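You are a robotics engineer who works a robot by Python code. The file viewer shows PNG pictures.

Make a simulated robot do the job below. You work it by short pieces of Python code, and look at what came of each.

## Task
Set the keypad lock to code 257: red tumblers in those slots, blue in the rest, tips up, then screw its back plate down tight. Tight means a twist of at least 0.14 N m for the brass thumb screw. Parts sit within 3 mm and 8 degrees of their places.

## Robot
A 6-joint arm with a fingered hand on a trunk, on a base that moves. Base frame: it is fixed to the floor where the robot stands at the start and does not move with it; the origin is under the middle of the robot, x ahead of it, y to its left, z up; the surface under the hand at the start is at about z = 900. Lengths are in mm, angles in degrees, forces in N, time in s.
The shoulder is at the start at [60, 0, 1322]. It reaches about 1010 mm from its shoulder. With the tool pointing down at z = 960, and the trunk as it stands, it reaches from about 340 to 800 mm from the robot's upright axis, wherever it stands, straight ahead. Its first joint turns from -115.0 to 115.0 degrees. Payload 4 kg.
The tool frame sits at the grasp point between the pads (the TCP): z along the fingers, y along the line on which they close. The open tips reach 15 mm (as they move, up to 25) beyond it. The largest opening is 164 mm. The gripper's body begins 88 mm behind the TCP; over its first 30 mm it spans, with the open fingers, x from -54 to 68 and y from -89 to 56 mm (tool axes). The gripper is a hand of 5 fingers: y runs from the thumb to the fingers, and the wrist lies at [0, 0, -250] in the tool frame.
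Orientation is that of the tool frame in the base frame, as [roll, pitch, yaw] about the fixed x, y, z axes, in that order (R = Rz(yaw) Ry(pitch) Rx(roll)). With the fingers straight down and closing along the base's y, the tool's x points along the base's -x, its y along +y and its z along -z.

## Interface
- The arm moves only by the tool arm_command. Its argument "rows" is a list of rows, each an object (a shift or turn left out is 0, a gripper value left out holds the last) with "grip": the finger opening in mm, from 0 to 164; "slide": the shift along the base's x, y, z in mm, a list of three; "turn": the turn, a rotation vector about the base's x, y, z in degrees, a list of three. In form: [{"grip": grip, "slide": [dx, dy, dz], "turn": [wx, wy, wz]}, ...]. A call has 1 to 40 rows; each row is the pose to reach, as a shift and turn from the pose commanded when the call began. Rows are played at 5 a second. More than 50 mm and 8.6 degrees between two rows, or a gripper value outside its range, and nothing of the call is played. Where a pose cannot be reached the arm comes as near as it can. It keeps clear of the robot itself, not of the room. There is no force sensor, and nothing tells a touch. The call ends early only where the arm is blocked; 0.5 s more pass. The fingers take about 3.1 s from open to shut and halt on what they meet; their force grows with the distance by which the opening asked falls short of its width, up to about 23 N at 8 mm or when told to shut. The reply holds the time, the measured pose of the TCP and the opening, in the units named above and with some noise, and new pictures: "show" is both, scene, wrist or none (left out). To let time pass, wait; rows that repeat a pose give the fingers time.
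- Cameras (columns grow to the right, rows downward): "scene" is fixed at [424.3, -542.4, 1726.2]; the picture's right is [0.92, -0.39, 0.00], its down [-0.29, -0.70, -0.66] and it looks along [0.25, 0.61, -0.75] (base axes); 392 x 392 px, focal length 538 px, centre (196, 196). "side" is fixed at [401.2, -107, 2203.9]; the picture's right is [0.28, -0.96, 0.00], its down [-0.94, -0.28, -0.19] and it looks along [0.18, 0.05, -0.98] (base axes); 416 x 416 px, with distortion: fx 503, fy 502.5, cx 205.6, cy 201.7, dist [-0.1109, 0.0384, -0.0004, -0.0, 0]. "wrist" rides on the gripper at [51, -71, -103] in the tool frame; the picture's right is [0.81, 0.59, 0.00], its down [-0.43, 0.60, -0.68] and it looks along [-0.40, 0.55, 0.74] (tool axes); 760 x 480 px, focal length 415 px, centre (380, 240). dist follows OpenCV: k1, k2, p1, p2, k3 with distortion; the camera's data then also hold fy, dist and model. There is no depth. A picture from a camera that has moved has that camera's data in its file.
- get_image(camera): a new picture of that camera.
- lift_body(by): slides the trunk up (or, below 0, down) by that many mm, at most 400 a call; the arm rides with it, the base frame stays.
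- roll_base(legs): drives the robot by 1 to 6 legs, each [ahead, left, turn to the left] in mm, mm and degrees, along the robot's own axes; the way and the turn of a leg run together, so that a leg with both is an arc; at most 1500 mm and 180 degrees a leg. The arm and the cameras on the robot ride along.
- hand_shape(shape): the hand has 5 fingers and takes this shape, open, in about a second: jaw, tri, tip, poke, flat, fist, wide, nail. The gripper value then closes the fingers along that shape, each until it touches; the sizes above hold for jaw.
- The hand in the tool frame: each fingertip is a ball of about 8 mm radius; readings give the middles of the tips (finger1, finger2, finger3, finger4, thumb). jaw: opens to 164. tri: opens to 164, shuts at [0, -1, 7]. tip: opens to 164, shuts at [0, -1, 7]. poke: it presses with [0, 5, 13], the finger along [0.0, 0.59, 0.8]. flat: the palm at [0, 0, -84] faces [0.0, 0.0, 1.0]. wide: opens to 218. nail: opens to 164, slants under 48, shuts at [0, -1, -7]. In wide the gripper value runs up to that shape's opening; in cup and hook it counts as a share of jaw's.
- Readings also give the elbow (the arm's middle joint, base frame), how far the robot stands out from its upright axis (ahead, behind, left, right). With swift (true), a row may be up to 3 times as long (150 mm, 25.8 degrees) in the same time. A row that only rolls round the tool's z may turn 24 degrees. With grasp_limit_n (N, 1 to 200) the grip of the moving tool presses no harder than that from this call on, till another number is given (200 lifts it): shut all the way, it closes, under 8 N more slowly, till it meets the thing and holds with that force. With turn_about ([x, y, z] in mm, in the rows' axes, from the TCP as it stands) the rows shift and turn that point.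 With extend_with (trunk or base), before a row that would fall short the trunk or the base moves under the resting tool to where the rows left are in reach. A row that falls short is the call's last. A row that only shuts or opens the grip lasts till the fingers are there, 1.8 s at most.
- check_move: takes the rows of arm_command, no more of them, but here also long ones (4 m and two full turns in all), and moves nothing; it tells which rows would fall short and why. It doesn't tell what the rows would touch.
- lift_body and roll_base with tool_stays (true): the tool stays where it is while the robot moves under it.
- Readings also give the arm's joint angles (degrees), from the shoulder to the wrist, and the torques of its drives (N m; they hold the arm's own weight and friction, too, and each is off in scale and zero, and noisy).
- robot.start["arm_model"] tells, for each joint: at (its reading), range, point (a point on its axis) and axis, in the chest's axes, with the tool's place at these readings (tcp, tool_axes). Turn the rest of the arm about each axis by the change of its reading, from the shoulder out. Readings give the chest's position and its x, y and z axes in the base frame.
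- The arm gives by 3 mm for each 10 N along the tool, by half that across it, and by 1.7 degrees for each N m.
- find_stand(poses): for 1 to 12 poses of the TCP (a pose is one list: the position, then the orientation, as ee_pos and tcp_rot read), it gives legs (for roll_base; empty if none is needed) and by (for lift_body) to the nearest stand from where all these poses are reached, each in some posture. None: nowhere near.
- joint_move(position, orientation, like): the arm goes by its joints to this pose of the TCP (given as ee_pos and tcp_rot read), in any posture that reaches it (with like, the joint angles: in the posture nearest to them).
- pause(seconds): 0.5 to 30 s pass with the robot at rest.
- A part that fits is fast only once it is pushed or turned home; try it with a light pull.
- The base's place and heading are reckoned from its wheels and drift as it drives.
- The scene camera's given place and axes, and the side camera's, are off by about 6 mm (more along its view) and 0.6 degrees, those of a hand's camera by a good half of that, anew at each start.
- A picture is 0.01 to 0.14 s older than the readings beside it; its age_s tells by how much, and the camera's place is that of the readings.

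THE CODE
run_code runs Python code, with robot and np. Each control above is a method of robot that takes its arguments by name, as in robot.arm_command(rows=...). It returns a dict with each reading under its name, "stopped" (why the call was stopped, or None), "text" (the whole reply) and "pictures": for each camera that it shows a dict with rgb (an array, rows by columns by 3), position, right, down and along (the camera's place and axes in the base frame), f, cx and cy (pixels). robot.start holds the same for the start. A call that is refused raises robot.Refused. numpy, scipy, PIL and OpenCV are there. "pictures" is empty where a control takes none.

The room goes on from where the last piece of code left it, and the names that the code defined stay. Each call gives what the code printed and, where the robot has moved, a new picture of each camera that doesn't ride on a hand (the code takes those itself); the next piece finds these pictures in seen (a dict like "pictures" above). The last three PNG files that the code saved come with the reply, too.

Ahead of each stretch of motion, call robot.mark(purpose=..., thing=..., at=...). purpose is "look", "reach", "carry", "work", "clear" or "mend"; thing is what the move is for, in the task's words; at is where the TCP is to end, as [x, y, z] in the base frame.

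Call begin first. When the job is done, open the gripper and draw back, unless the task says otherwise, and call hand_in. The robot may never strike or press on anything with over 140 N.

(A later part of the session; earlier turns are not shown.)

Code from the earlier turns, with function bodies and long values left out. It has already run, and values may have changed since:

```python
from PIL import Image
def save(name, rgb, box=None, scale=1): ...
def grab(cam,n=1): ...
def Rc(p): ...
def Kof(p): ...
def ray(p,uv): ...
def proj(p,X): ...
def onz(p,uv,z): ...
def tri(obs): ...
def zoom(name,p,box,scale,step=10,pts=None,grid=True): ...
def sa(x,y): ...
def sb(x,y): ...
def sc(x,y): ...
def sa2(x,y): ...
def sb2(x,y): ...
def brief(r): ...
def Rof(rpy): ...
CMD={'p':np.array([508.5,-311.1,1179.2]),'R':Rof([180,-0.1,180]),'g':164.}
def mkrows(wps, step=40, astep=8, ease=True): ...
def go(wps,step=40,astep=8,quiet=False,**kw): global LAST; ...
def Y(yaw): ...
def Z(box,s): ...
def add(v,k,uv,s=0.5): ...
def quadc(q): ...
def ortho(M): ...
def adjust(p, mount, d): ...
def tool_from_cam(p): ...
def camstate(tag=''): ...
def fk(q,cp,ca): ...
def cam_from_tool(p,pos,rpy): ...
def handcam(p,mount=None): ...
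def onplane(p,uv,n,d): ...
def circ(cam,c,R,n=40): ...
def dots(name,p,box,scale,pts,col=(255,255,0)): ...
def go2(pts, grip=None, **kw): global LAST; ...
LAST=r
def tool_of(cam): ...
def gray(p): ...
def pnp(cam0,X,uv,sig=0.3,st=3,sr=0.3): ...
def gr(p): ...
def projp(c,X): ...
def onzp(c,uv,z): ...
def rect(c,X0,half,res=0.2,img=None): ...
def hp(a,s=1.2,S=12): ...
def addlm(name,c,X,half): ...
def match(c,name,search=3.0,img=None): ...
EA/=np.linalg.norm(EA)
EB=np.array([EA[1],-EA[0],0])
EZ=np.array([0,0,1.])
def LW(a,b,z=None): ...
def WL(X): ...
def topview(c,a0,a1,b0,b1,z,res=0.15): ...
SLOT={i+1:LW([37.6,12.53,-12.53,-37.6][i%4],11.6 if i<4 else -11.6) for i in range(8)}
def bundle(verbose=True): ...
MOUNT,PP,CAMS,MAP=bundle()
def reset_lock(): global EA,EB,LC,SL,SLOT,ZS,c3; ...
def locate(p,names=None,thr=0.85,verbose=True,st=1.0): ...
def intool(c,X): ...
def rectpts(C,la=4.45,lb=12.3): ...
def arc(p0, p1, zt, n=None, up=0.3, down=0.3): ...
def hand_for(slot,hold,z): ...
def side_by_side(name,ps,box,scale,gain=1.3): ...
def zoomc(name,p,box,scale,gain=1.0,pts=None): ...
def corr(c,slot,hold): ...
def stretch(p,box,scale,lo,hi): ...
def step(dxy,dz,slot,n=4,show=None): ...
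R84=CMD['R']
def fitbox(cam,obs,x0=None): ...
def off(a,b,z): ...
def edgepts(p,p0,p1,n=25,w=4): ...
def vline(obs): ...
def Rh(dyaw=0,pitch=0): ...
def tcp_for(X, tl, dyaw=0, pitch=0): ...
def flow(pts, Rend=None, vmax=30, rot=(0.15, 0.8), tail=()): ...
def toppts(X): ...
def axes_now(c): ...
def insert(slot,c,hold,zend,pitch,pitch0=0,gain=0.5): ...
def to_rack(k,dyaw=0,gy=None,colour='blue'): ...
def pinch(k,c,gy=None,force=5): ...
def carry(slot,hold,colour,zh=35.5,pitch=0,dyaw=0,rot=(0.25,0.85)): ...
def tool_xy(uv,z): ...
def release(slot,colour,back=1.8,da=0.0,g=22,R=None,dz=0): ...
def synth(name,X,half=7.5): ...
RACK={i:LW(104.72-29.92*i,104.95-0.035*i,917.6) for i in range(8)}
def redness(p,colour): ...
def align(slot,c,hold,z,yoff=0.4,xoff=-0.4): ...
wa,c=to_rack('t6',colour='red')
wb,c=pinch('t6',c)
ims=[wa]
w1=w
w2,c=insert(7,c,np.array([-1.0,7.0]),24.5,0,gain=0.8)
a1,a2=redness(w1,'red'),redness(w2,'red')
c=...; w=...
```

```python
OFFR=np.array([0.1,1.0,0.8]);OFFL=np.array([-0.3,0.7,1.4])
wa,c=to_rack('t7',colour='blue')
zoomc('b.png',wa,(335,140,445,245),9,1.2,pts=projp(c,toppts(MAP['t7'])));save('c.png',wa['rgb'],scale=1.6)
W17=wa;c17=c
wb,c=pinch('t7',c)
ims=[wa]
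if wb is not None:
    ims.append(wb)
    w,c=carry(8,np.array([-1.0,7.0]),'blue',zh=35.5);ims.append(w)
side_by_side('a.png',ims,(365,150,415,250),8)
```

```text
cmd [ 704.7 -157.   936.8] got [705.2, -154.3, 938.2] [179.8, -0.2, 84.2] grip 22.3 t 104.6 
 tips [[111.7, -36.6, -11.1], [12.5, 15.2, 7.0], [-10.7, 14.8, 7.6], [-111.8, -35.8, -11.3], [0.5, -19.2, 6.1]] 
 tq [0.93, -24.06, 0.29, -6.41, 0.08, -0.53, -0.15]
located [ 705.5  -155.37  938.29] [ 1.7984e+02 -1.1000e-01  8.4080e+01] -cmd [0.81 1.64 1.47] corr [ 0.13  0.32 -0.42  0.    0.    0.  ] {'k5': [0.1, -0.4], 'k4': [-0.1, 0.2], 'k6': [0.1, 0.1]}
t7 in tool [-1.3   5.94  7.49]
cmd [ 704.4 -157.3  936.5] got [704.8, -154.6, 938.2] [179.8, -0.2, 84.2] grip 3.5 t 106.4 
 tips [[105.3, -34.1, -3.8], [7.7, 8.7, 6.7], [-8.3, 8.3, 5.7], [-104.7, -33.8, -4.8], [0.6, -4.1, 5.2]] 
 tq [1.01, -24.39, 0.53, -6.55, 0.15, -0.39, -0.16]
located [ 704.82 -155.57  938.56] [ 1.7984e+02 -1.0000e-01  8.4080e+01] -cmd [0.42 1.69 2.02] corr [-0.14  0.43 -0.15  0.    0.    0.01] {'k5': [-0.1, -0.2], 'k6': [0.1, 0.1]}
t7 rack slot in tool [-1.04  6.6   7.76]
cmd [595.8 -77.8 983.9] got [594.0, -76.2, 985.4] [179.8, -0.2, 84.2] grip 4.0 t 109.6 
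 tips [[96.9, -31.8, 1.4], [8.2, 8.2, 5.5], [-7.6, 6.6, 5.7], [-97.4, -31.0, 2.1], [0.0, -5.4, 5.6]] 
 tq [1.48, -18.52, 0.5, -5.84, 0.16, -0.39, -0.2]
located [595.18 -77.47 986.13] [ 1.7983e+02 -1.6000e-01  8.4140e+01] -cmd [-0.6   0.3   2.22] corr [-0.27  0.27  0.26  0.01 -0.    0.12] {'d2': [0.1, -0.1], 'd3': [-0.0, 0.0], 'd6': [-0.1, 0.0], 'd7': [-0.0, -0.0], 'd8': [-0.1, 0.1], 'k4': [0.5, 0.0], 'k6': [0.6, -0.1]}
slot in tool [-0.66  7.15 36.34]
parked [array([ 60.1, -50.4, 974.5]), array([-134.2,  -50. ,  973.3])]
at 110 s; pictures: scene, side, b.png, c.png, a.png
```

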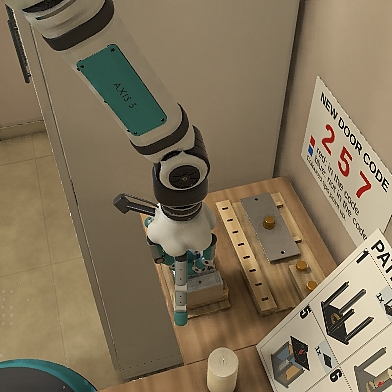

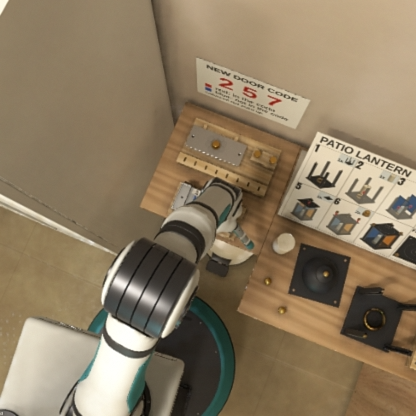

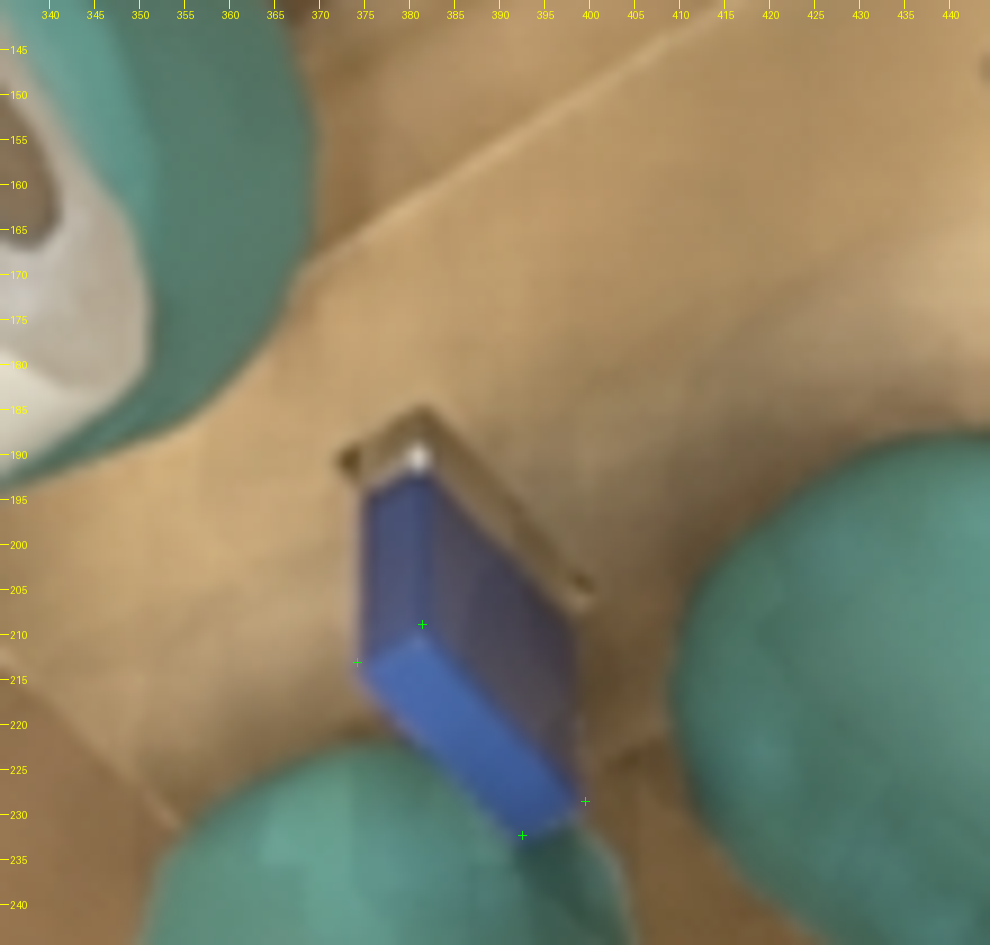

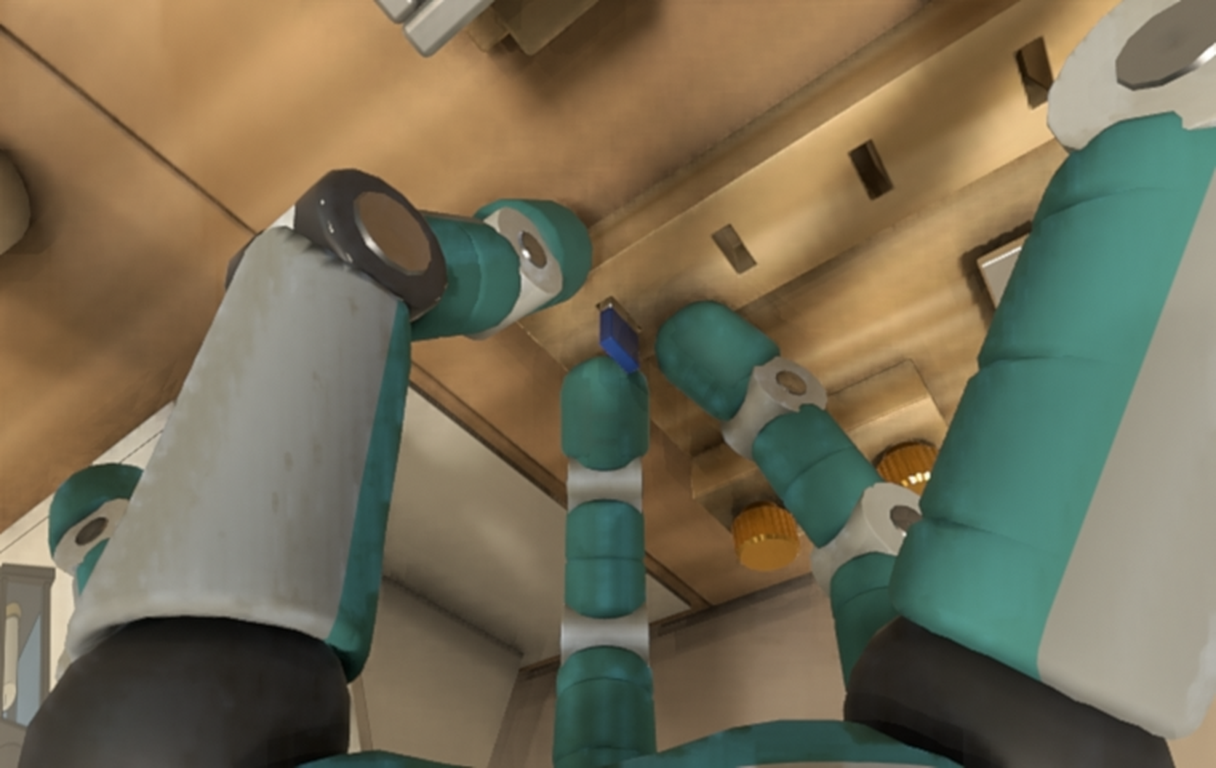

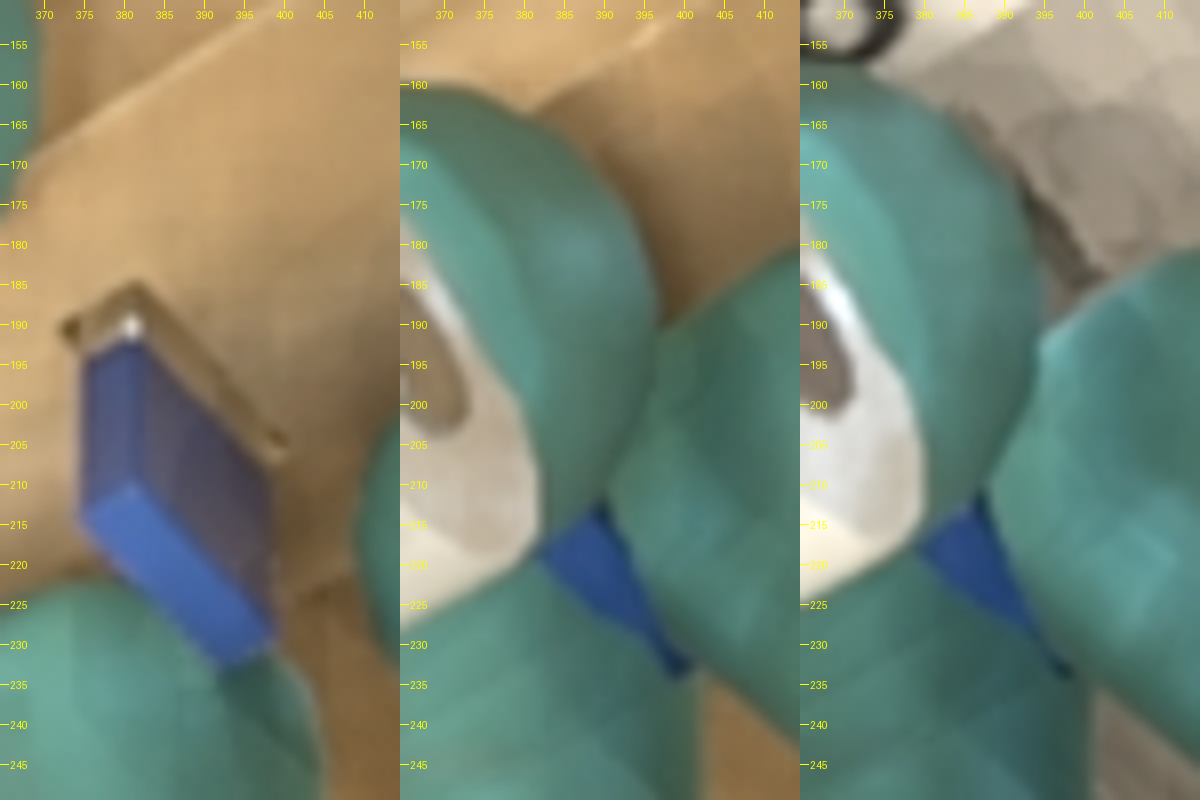

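```python
w1=w
w2,c=insert(8,c,np.array([-1.1,7.0]),25.0,3.5,gain=0.8);a1,a2=redness(w1,'blue'),redness(w2,'blue');print(a1,a2)
side_by_side('b.png',[w1,w2],(365,150,415,250),8)
if abs(a1[2]-a2[2])<1.5 and abs(a1[1]-a2[1])<1.5 and intool(c,SLOT[8])[2]<26.3:
    w,c=release(8,'blue',back=float(np.clip(8.6-intool(c,SLOT[8])[1],0.5,2.2)),g=21)
```

```text
cmd [596.2 -75.6 973. ] got [595.7, -73.7, 975.6] [180.0, 3.5, 84.0] grip 4.5 t 110.7 
 tips [[96.9, -31.8, 1.4], [7.0, 7.4, 5.6], [-7.6, 6.6, 5.7], [-97.4, -31.0, 2.1], [0.0, -5.4, 5.6]] 
 tq [0.62, -17.87, 0.18, -5.58, 0.07, -0.59, -0.2]
located [596.66 -74.62 976.38] [179.77   3.57  84.12] -cmd [0.43 0.94 3.4 ] corr [-1.22 -0.2   0.61 -0.    0.   -0.  ] {'d5': [0.2, -0.3], 'd6': [-0.0, 0.0], 'd7': [-0.1, 0.1], 'hLm': [-0.6, 1.3], 'k6': [0.6, 0.2]}
slot in tool [-1.88  5.97 26.76]
parked [array([ 62.1, -49.2, 958.4]), array([-131.9,  -48.8,  969.8])]
(np.int64(114), np.float64(386.8), np.float64(220.5)) (np.int64(240), np.float64(386.9), np.float64(227.1))
at 111 s; pictures: scene, side, b.png
```

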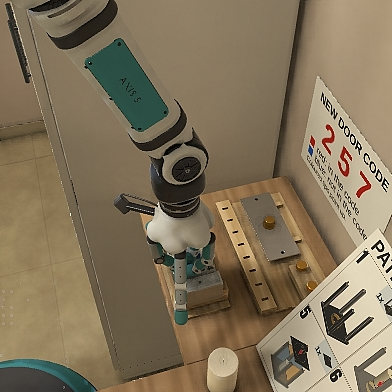

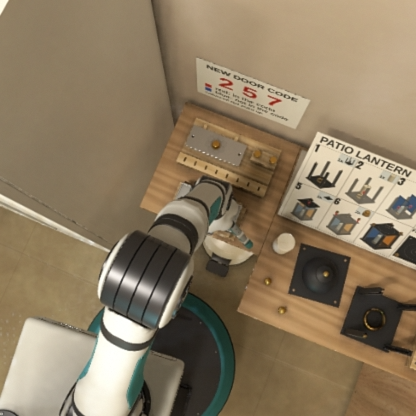

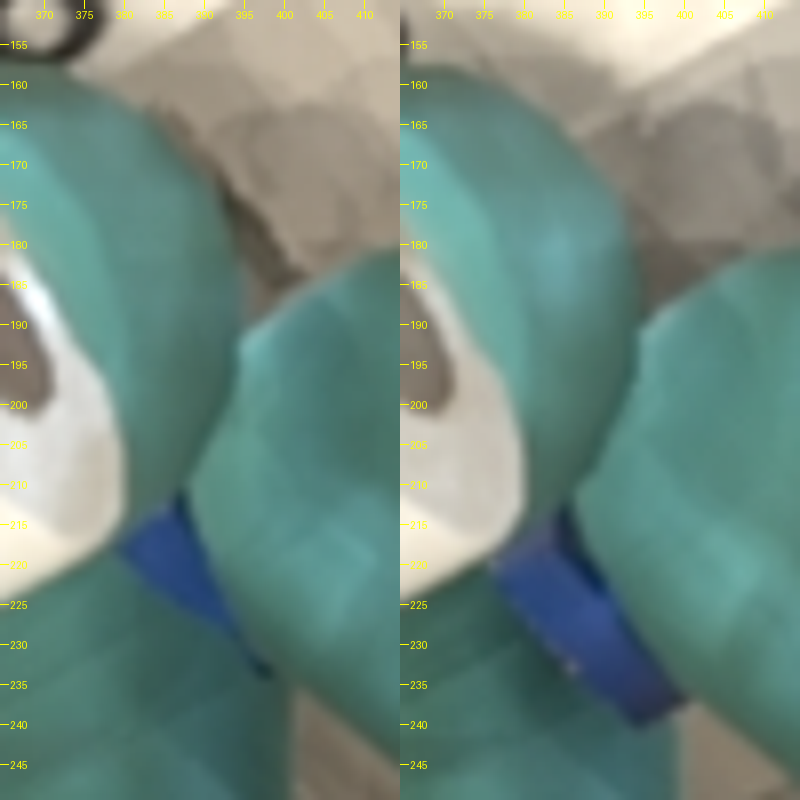

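```python
for z in (7.8,5.3,3,1.1): print(z,tool_xy((388.7,228.5),z).round(1))
b0=CMD['p'].copy()
robot.mark(purpose='mend',thing='blue tumbler',at=off(-0.3,-1.3,-0.7).tolist())
r=go2([(off(-0.1,-0.4,2.5),None),(off(-0.3,-1.3,2.5),None),(off(-0.3,-1.3,1),None),(off(-0.3,-1.3,-0.7),None)])
w3=grab('wrist',4);c=locate(w3);print('slot in tool',intool(c,SLOT[8]).round(2),redness(w3,'blue'))
side_by_side('b.png',[w2,w3],(365,150,415,250),8)
```

```text
7.8 [-3.   9.3  7.8]
5.3 [-1.8  7.5  5.3]
3 [-0.6  5.9  3. ]
1.1 [0.3 4.5 1.1]
cmd [594.9 -75.7 972.3] got [594.3, -75.1, 975.0] [180.0, 3.5, 84.0] grip 3.4 t 111.7 
 tips [[96.9, -31.8, 1.4], [7.7, 6.6, 5.3], [-7.6, 6.6, 5.7], [-97.4, -31.0, 2.1], [0.0, -5.4, 5.6]] 
 tq [0.79, -17.74, 0.4, -4.66, 0.06, -0.43, -0.18]
located [595.03 -75.26 975.34] [179.7    3.58  84.09] -cmd [0.12 0.48 3.06] corr [-0.43 -1.39  0.08 -0.01  0.01  0.03] {'d5': [0.0, -0.1], 'd6': [-0.1, 0.1], 'd7': [-0.0, 0.0], 'k6': [0.7, -0.2]}
slot in tool [-1.14  7.51 25.68] (np.int64(339), np.float64(388.6), np.float64(230.1))
at 112 s; pictures: scene, side, b.png
```

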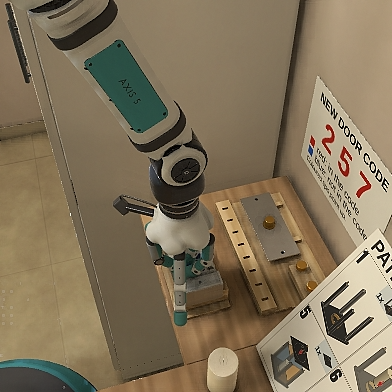

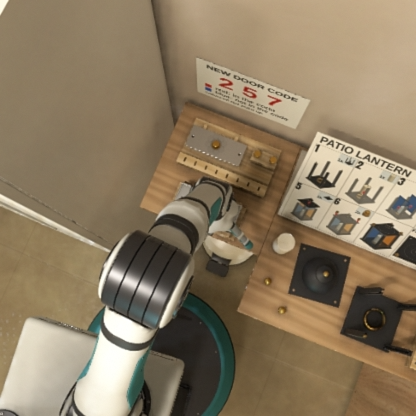

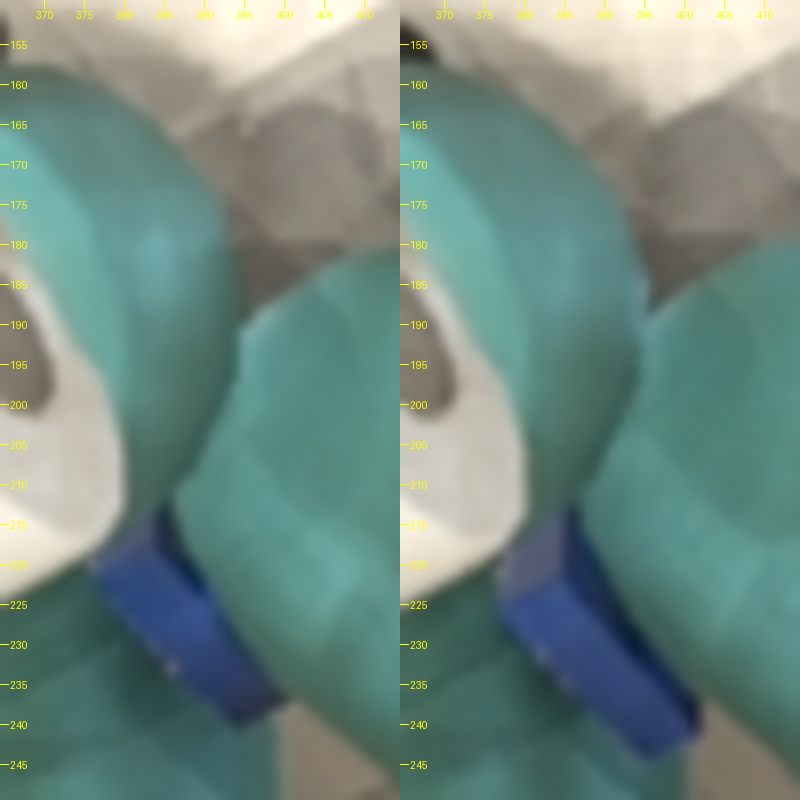

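```python
b0=CMD['p'].copy()
robot.mark(purpose='mend',thing='blue tumbler',at=off(-0.8,0.2,4).tolist())
r=go2([(off(0,0,3),None),(off(-0.8,0.2,4.0),None)])
w4=grab('wrist',12);c=locate(w4);print('slot in tool',intool(c,SLOT[8]).round(2),redness(w4,'blue'))
side_by_side('b.png',[w3,w4],(365,170,415,250),12)
s=grab('scene',8);zoom('a.png',s,(160,235,230,305),12)
```

```text
cmd [595.  -76.5 976.3] got [595.3, -75.5, 977.2] [-179.9, 3.5, 84.0] grip 3.5 t 112.6 
 tips [[96.9, -31.8, 1.4], [7.7, 6.6, 5.3], [-7.6, 6.6, 5.7], [-97.6, -32.2, 3.2], [0.0, -5.4, 5.6]] 
 tq [1.45, -18.46, 0.46, -5.43, 0.21, -0.3, -0.24]
located [594.94 -75.56 978.09] [179.79   3.61  84.14] -cmd [-0.09  0.98  1.82] corr [-0.61 -0.02  1.32  0.02  0.01 -0.02] {'d3': [-0.1, -0.0], 'd5': [0.1, -0.1], 'd6': [-0.0, 0.0], 'd7': [-0.1, -0.0], 'hLm': [-0.0, 0.9], 'k6': [0.5, -0.2]}
slot in tool [-0.65  7.59 28.4 ] (np.int64(312), np.float64(388.7), np.float64(229.9))
at 113 s; pictures: scene, side, b.png, a.png
```

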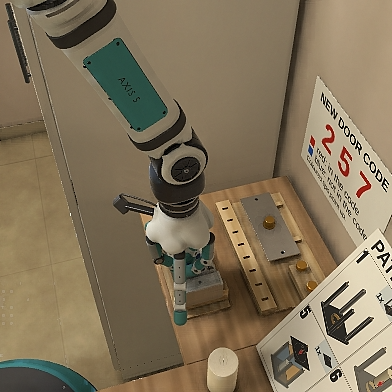

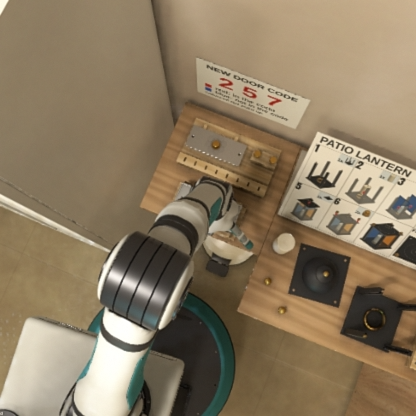

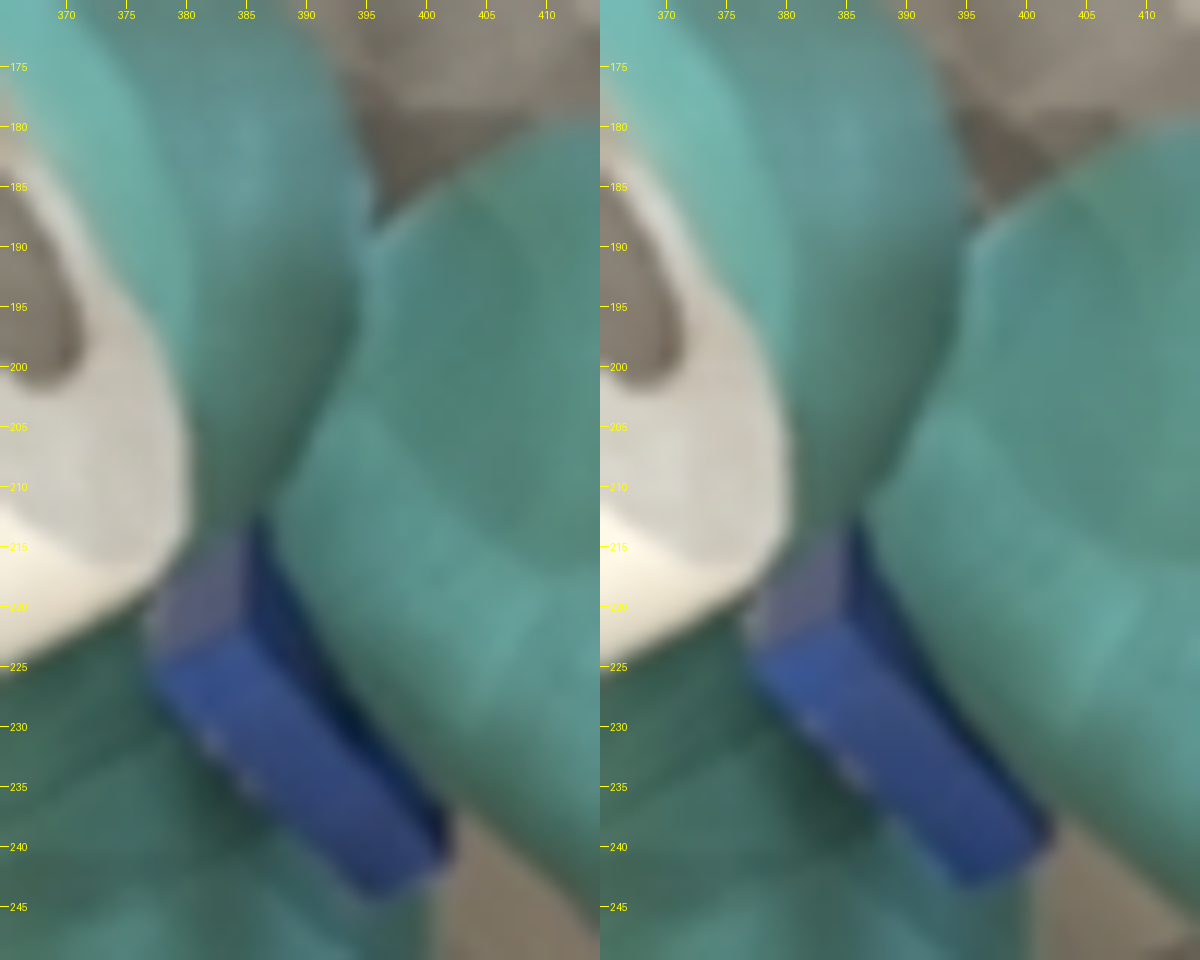

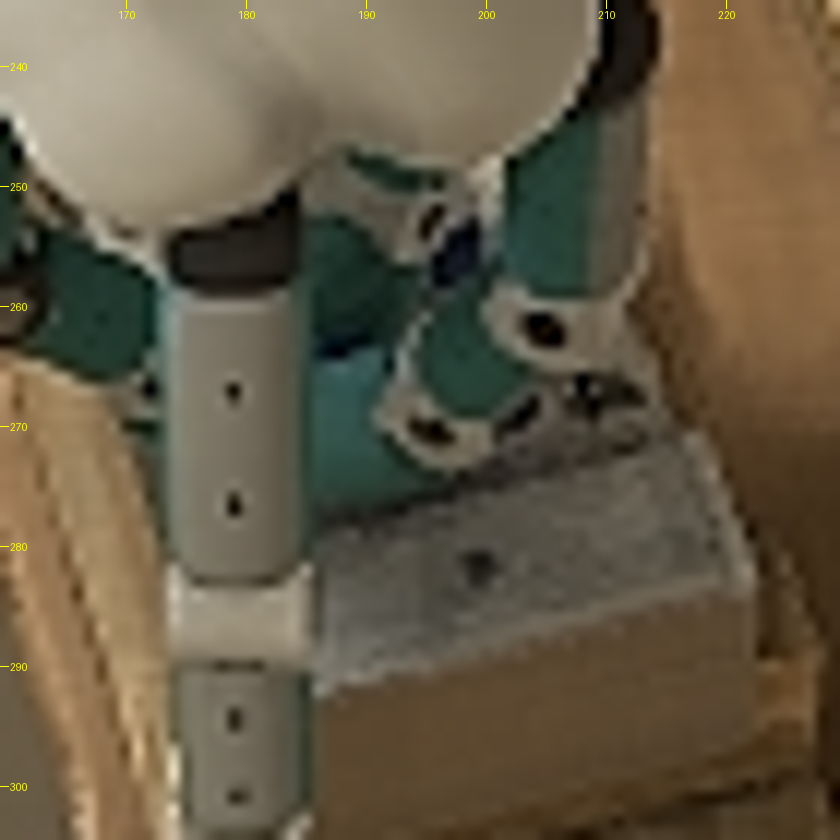

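```python
b0=CMD['p'].copy()
r=go2([(off(-0.45,0.2,-0.8),None)])
w5=grab('wrist',4);c=locate(w5);e=intool(c,SLOT[8]);print('slot in tool',e.round(2),redness(w5,'blue'))
ims=[w4,w5]
if -0.5<e[0]<0.7:
    r=go2([(off(-0.55,0.2,-2.8),None),(off(-0.65,0.2,-4.6),None)])
    w6=grab('wrist',4);c=locate(w6);e=intool(c,SLOT[8]);print('slot in tool',e.round(2),redness(w6,'blue'));ims.append(w6)
side_by_side('b.png',ims,(365,170,415,250),8)
```

```text
cmd [595.2 -77.  975.5] got [595.0, -75.6, 976.5] [-179.9, 3.5, 84.0] grip 3.5 t 113.0 
 tips [[96.9, -31.8, 1.4], [7.7, 6.6, 5.3], [-7.6, 6.6, 5.7], [-97.6, -32.2, 3.2], [0.0, -5.4, 5.6]] 
 tq [1.13, -19.01, 0.31, -5.72, 0.2, -0.45, -0.21]
located [595.26 -77.03 977.28] [179.88   3.52  84.17] -cmd [ 0.09 -0.01  1.8 ] corr [-1.27 -0.57  0.81 -0.01 -0.01  0.04] {'d3': [0.1, 0.0], 'd5': [0.0, -0.0], 'd6': [-0.1, 0.0], 'd7': [-0.1, 0.0], 'k6': [0.4, 0.2]}
slot in tool [ 0.68  7.16 27.49] (np.int64(294), np.float64(388.8), np.float64(230.0))
cmd [595.2 -77.2 971.7] got [594.6, -76.9, 971.5] [180.0, 3.5, 84.0] grip 3.5 t 113.7 
 tips [[96.9, -31.8, 1.4], [7.7, 6.6, 5.3], [-7.6, 6.6, 5.7], [-97.6, -32.2, 3.2], [0.0, -5.4, 5.6]] 
 tq [1.12, -18.71, 0.41, -4.74, 0.05, -0.26, -0.18]
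located [594.05 -76.82 973.09] [179.74   3.55  84.15] -cmd [-1.1   0.4   1.41] corr [-0.21 -1.56  0.7  -0.    0.04 -0.03] {'d3': [-0.2, -0.1], 'd5': [0.4, -0.0], 'd6': [-0.1, 0.1], 'd7': [-0.1, 0.0], 'k1': [-0.3, -0.2], 'k6': [0.6, -0.2]}
slot in tool [ 0.35  8.34 23.33] (np.int64(301), np.float64(389.0), np.float64(230.2))
at 114 s; pictures: scene, side, b.png
```

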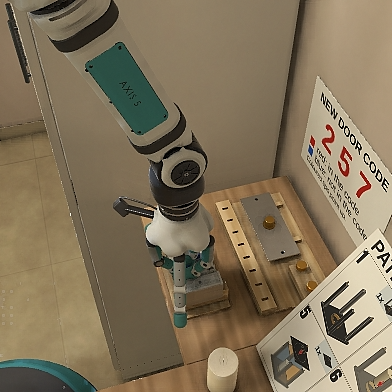

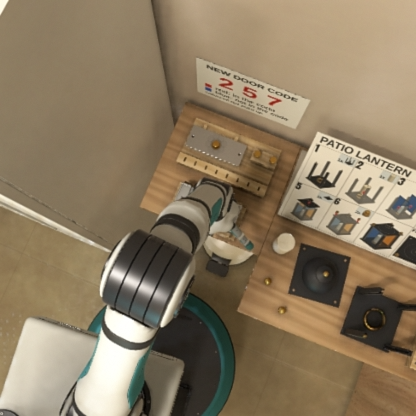

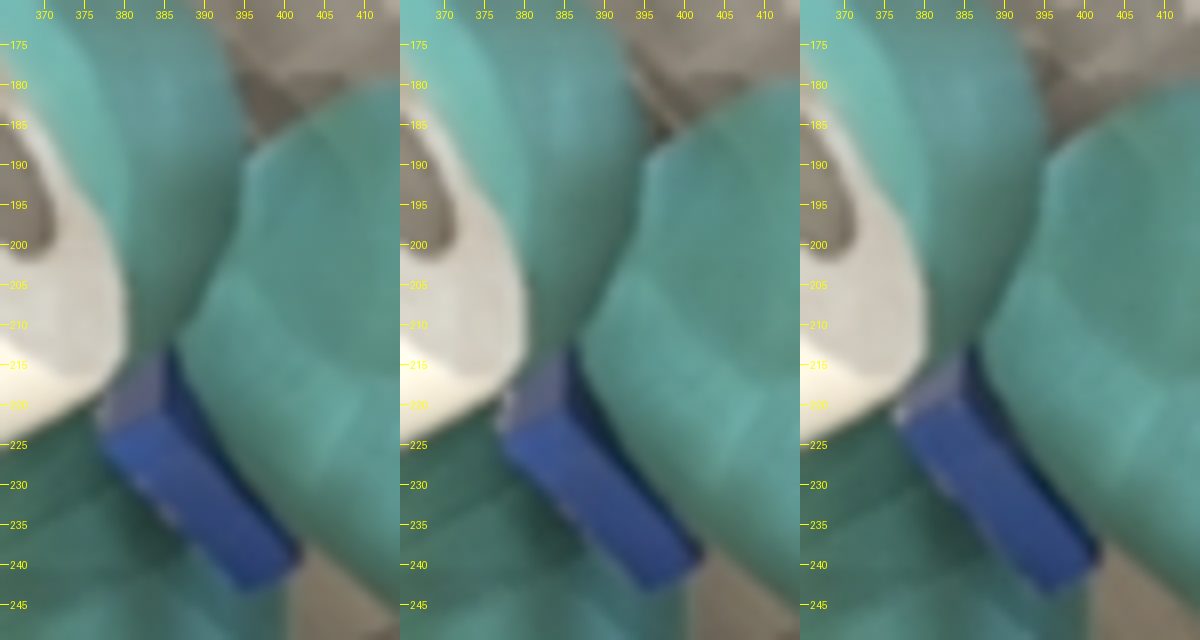

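```python
print(CMD)
print(brief(LAST) if callable(brief) else '')
```

```text
{'p': array([595.15850024, -77.21420294, 971.67539315]), 'R': Rotation.from_matrix(array([[ 1.04341599e-01,  9.94522711e-01, -6.11616161e-03],
                            [ 9.92666096e-01, -1.04520360e-01, -6.07413924e-02],
                            [-6.10479576e-02,  2.66547766e-04, -9.98134798e-01]])), 'g': 0}
stopped None
t 113.7
ee_pos [594.6, -76.9, 971.5]
tcp_rot [180.0, 3.5, 84.0]
grip_width 3.5
fingertips [[96.9, -31.8, 1.4], [7.7, 6.6, 5.3], [-7.6, 6.6, 5.7], [-97.6, -32.2, 3.2], [0.0, -5.4, 5.6]]
joint angles [9.4, 37.2, 0.0, 119.7, -8.8, 23.0, 4.7]
joint torques [1.12, -18.71, 0.41, -4.74, 0.05, -0.26, -0.18]
robot x, y, heading [102.5, 8.7, -0.1]
chest position [102.5, 11.0, 1321.3]
None
at 114 s; pictures: none, as the robot has not moved
```

```python
q=CMD['p']-2.0*EZ
robot.mark(purpose='carry',thing='blue tumbler',at=q.tolist())
r=go2([(CMD['p']-1.0*EZ,None),(q,None)])
w=grab('wrist',4);c=locate(w);print('slot in tool',intool(c,SLOT[8]).round(2),redness(w,'blue'))
tp,Rt=tool_of(c);print('parked',[WL(tp+Rt@(np.array(r['fingertips'][i])+[0,0,10.4])).round(1) for i in range(5)])
zoomc('a.png',w,(335,160,445,265),9,1.2,pts=projp(c,rectpts(SLOT[8])))
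save('b.png',w['rgb'])
```

```text
cmd [595.2 -77.2 969.7] got [593.3, -76.1, 970.0] [-179.9, 3.5, 84.0] grip 3.5 t 114.6 
 tips [[96.9, -31.8, 1.4], [7.7, 6.6, 5.3], [-7.6, 6.6, 5.7], [-97.8, -32.2, 2.0], [0.0, -5.4, 5.6]] 
 tq [0.89, -19.04, 0.44, -5.03, 0.13, -0.35, -0.23]
located [594.61 -76.21 971.5 ] [179.81   3.6   84.18] -cmd [-0.55  1.01  1.82] corr [-0.05  0.99 -0.65  0.01  0.    0.01] {'d6': [0.0, 0.0], 'd7': [-0.0, -0.0], 'k1': [-0.1, 0.1], 'k6': [0.5, -0.0]}
slot in tool [-0.39  7.89 21.77] (np.int64(300), np.float64(389.3), np.float64(229.5))
parked [array([ 60.3, -51.2, 953.5]), array([-29. , -12.9, 955.4]), array([-44.3, -12.9, 955.9]), array([-134.1,  -51.8,  965.2]), array([-36.7, -24.9, 955.5])]
at 115 s; pictures: scene, side, a.png, b.png
```

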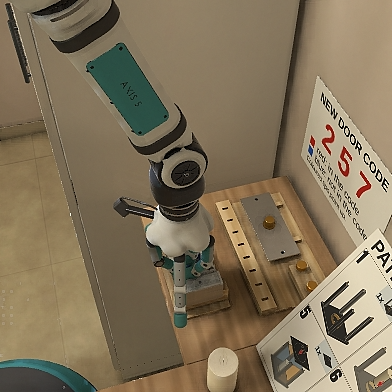

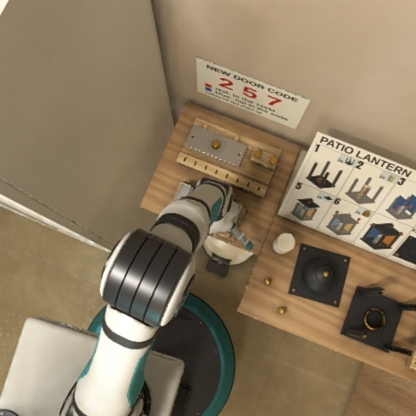

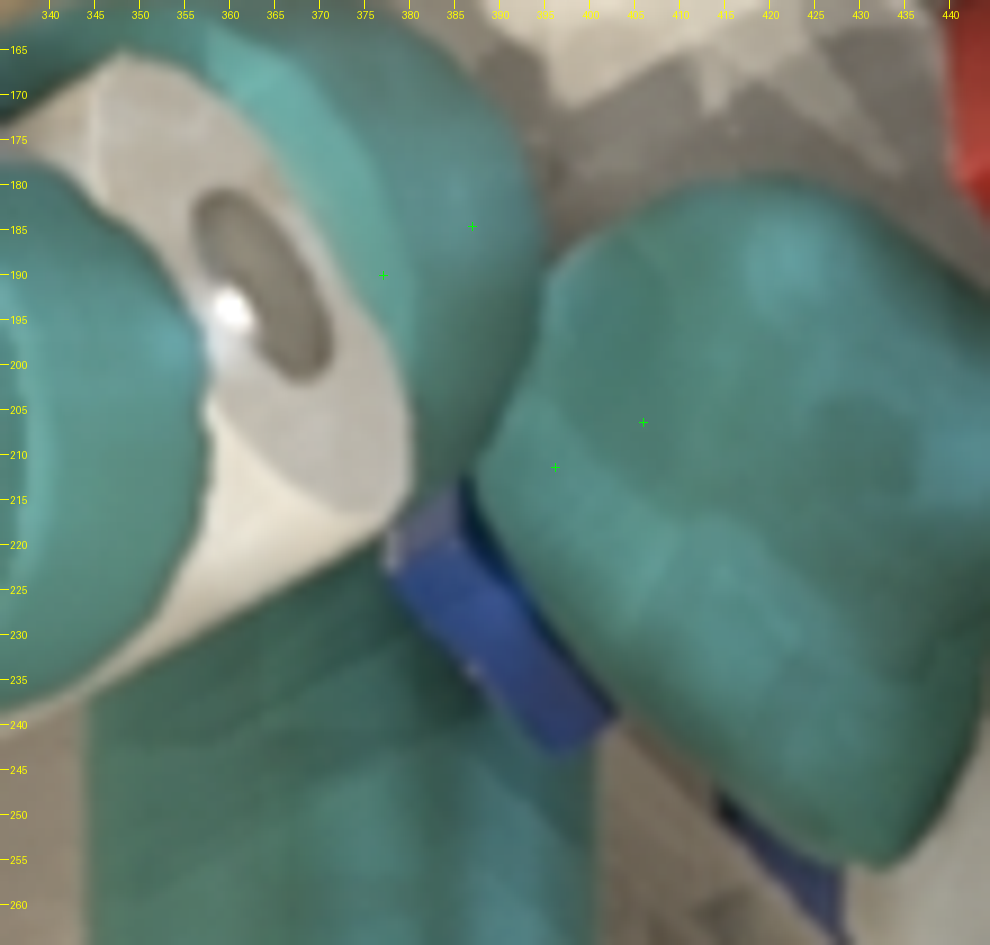

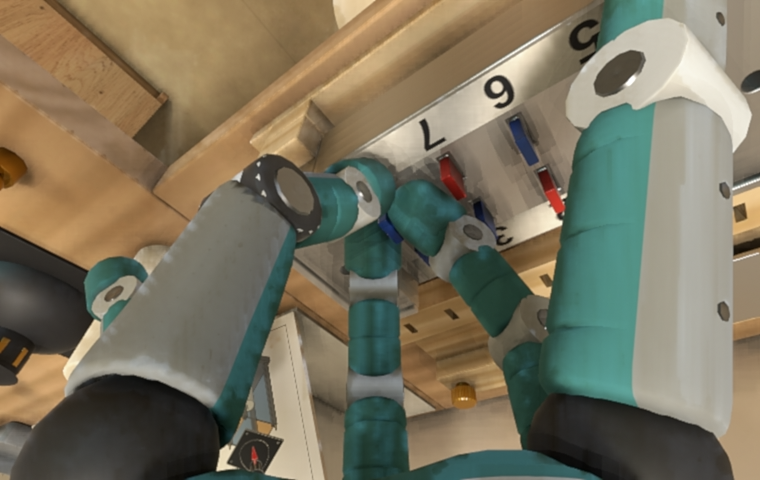

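```python
w,c=release(8,'blue',back=0.8,da=0.5,g=21)
save('b.png',w['rgb'])
```

```text
cmd [594.4 -76.6 969.7] got [594.3, -75.1, 970.9] [-179.9, 3.5, 84.0] grip 22.0 t 116.9 
 tips [[111.0, -36.5, -9.1], [11.2, 14.5, 5.5], [-11.8, 14.8, 7.0], [-110.4, -36.7, -8.0], [-0.5, -18.5, 6.1]] 
 tq [1.39, -18.85, 0.7, -5.11, 0.09, -0.42, -0.21]
located [593.87 -75.68 970.91] [179.87   3.56  84.2 ] -cmd [-0.55  0.95  1.24] corr [-0.21 -0.19 -0.11 -0.01 -0.01  0.08] {'d2': [0.1, 0.0], 'd5': [-0.1, -0.1], 'd6': [-0.0, 0.0], 'd7': [-0.1, -0.0], 'hRm': [0.6, 0.0], 'k6': [0.7, 0.2]}
at 117 s; pictures: scene, side, a.png, b.png
```

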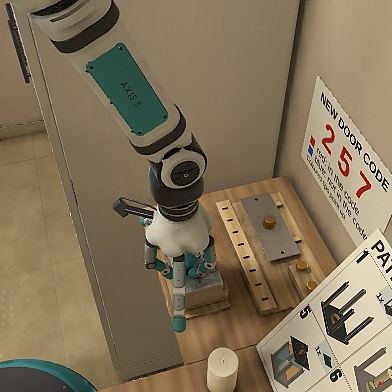

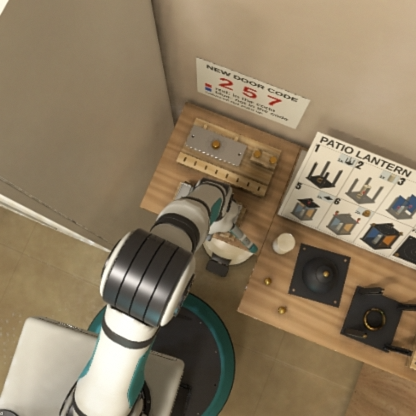

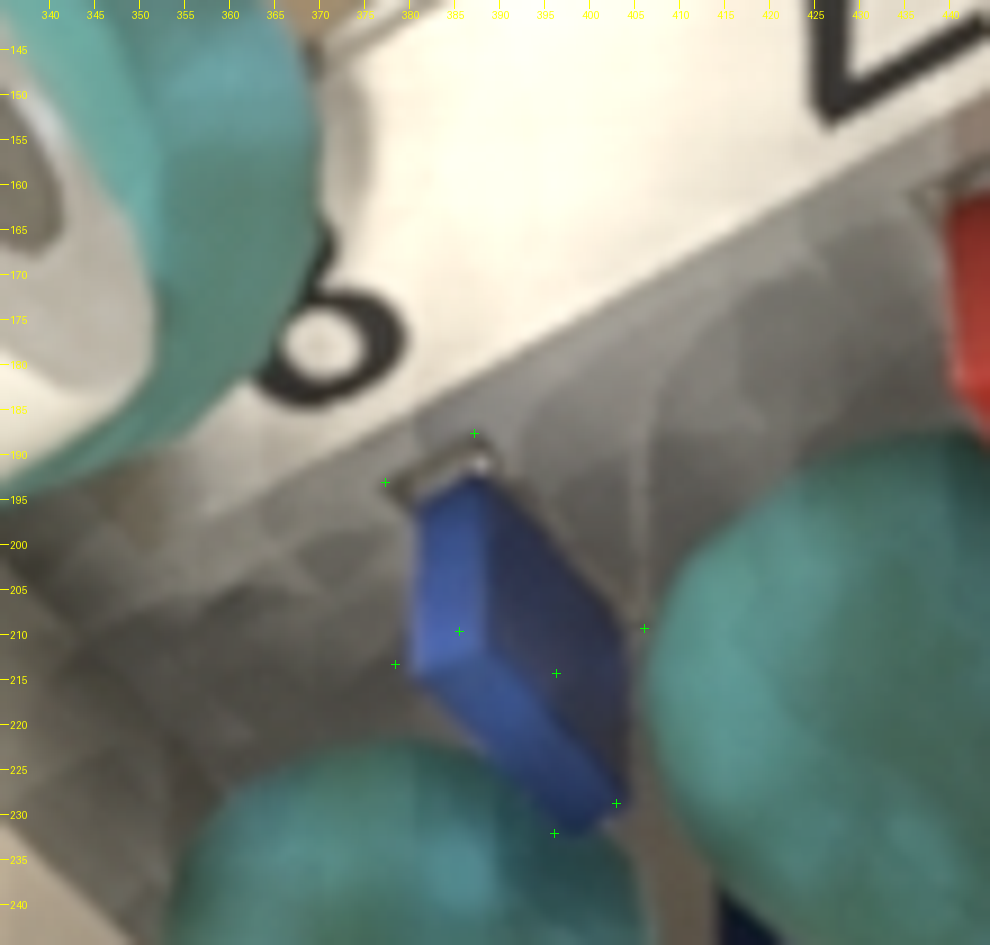

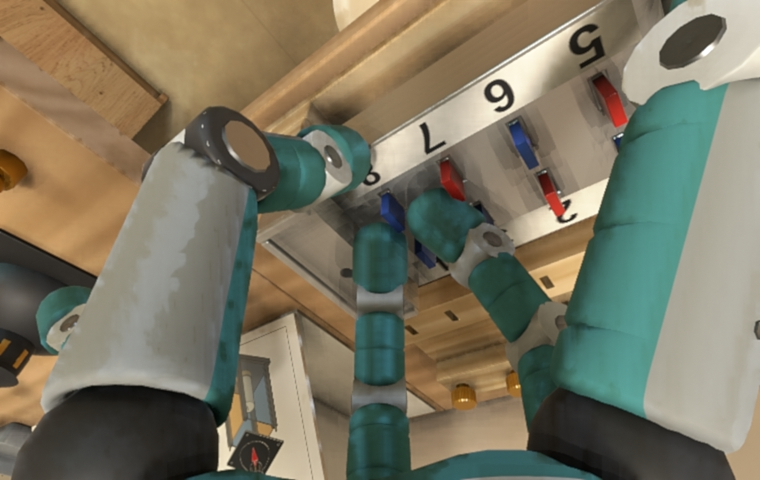

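```python
p0=CMD['p'].copy()
q=LW(5,45,1008)
robot.mark(purpose='clear',thing='blue tumbler',at=q.tolist())
rows=flow([p0+14*EZ,p0+28*EZ+8*EB+5*EA,q],R84,vmax=25,rot=(0.25,0.9))
rows=[(a,b,g) for (a,b),g in zip(rows,[21,21,21]+list(np.linspace(30,70,len(rows)-3)))]
r=go2(rows,grasp_limit_n=15)
robot.mark(purpose='reach',thing='back plate',at=(MAP['knob']+4*EZ).tolist())
r=robot.hand_shape(shape='jaw');CMD['g']=164;LAST=r;brief(r)
w=grab('wrist',4);c=locate(w);wA,cA=w,c
save('b.png',w['rgb'])
pts=[]
for s in range(1,9):
    X=SLOT[s].copy();X[2]=960.8;pts.append(toppts(X))
uv=projp(c,np.vstack(pts));print(uv.min(0),uv.max(0))
x0,y0=np.maximum((uv.min(0)-25).astype(int),0);x1,y1=(uv.max(0)+25).astype(int)
zoomc('a.png',w,(x0,y0,x1,y1),4,1.2,pts=uv)
```

```text
cmd [ 662.9  -42.1 1008. ] got [661.8, -42.2, 1006.8] [-179.8, 0.1, 83.9] grip 54.4 t 118.6 
 tips [[112.2, -36.1, -9.5], [20.2, 27.6, 5.4], [-19.7, 28.3, 7.0], [-112.6, -37.3, -11.0], [0.1, -35.5, 6.0]] 
 tq [1.57, -20.66, 0.34, -6.54, 0.29, -0.46, -0.2]
stopped None
t 119.5
ee_pos [661.8, -42.4, 1006.8]
tcp_rot [-179.9, 0.1, 83.9]
grip_width 158.8
fingertips [[83.4, -27.3, 9.0], [51.8, 71.2, 6.6], [-52.3, 70.8, 6.9], [-86.7, -28.1, 5.4], [-0.5, -89.3, 7.6]]
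joint angles [5.9, 38.0, 0.0, 108.8, 0.0, 33.1, 0.1]
joint torques [1.29, -21.1, 0.26, -6.73, 0.09, -0.43, -0.22]
robot x, y, heading [102.5, 8.7, -0.1]
chest position [102.6, 11.1, 1321.3]
located [ 661.81  -42.11 1008.33] [179.96   0.2   84.04] -cmd [-1.08  0.03  0.33] corr [-0.34 -0.05 -0.19  0.02  0.03  0.03] {'d1': [0.0, 0.0], 'd2': [-0.0, 0.0], 'd3': [-0.0, -0.0], 'd4': [-0.0, 0.0], 'pRm': [0.1, -0.3], 'hRm': [-0.1, 0.3], 'k2': [0.1, 0.1], 'k3': [0.1, -0.1], 'k5': [0.3, -0.3], 'k4': [0.1, -0.1], 'k6': [0.2, -0.2]}
[186.84286102 -63.32093787] [414.97042164 155.6123875 ]
at 120 s; pictures: scene, side, b.png, a.png
```

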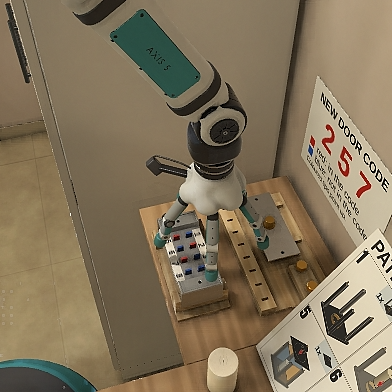

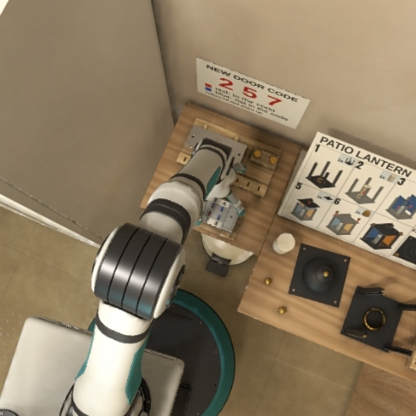

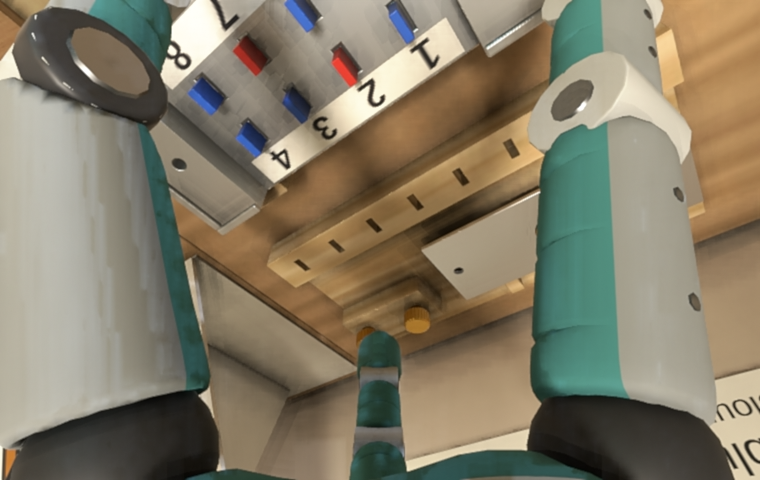

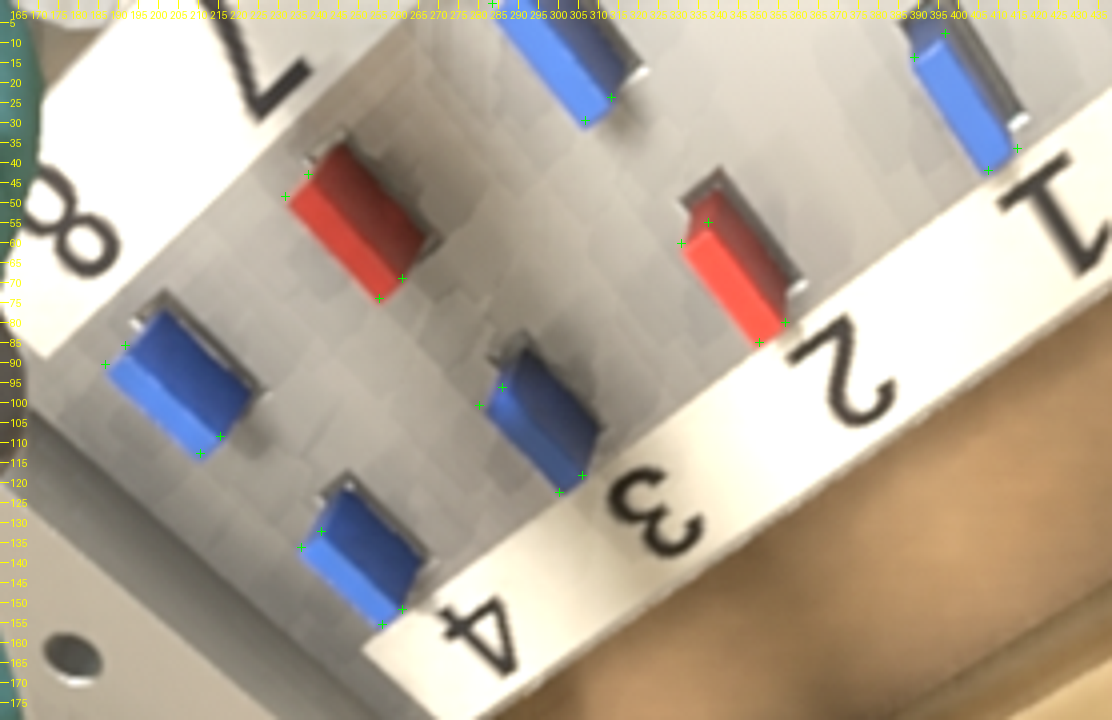

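```python
print(list(CAMS.keys()));print(list(MAP.keys()))
CAMS['A']=cA
for k,c in CAMS.items():
    try: print(k,np.round(c['position'],0),projp(c,np.array([MAP['knob'],MAP['sc1'],MAP['sc2']])).round(0).tolist())
    except Exception as e: print(k,e)
```

```text
['S0', 'D0', 'W0', 'W1', 'W2', 'W3', 'W4', 'W5', 'W7', 'W8', 'W9', 'W10', 'W12']
['d1', 'd2', 'd3', 'd4', 'd7', 'd8', 'hL', 'hR', 'knob', 'pL', 'pR', 'pcFR', 'pcNR', 'r1a', 'r1b', 'r1d', 'r3a', 'r3b', 'r4a', 'r4b', 'r5a', 'r5b', 's1', 's2', 's3', 's4', 's5', 's6', 's7', 's8', 'sc1', 'sc2', 't0', 't1', 't2', 't3', 't4', 't5', 't6', 't7']
S0 [ 423. -546. 1730.] [[270.0, 220.0], [302.0, 265.0], [312.0, 285.0]]
D0 [ 401. -107. 2206.] [[216.0, 144.0], [258.0, 154.0], [273.0, 160.0]]
W0 [ 358. -390. 1282.] [[293.0, 352.0], [234.0, 318.0], [211.0, 301.0]]
W1 [ 458. -380. 1282.] [[339.0, 326.0], [280.0, 286.0], [257.0, 266.0]]
W2 [ 522.  -42. 1178.] [[650.0, 199.0], [517.0, 272.0], [471.0, 291.0]]
W3 [ 538.   42. 1107.] [[565.0, 313.0], [436.0, 374.0], [391.0, 389.0]]
W4 [ 657.   76. 1094.] [[420.0, 259.0], [293.0, 342.0], [249.0, 362.0]]
W5 [ 664.   78. 1055.] [[412.0, 311.0], [271.0, 393.0], [223.0, 412.0]]
W7 [ 663.   80. 1052.] [[411.0, 317.0], [270.0, 398.0], [222.0, 416.0]]
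W8 [ 664.   79. 1038.] [[413.0, 340.0], [264.0, 420.0], [215.0, 437.0]]
W9 [ 663.   78. 1039.] [[416.0, 340.0], [267.0, 420.0], [218.0, 437.0]]
W10 [ 663.   80. 1039.] [[412.0, 340.0], [265.0, 419.0], [216.0, 437.0]]
W12 [ 663.   80. 1069.] [[409.0, 290.0], [275.0, 373.0], [229.0, 392.0]]
A [ 598.   16. 1110.] [[562.0, 244.0], [417.0, 326.0], [368.0, 345.0]]
at 120 s; pictures: none, as the robot has not moved
```

```python
CAMS['A']=cA
for k in ['W2','W3','W4','W5','W7','W8','W9','W10','W12']:
    print(k,'rgb' in CAMS[k])
ims=[Image.fromarray(CAMS[k]['rgb']) for k in ['W2','W3','W4','W12']]
o=Image.new('RGB',(1520,960))
for i,im in enumerate(ims): o.paste(im,((i%2)*760,(i//2)*480))
o.save('a.png')
zoomc('b.png',cA,(330,220,500,360),7,1.2)
```

```text
W2 True
W3 True
W4 True
W5 True
W7 True
W8 True
W9 True
W10 True
W12 True
at 120 s; pictures: a.png, b.png
```

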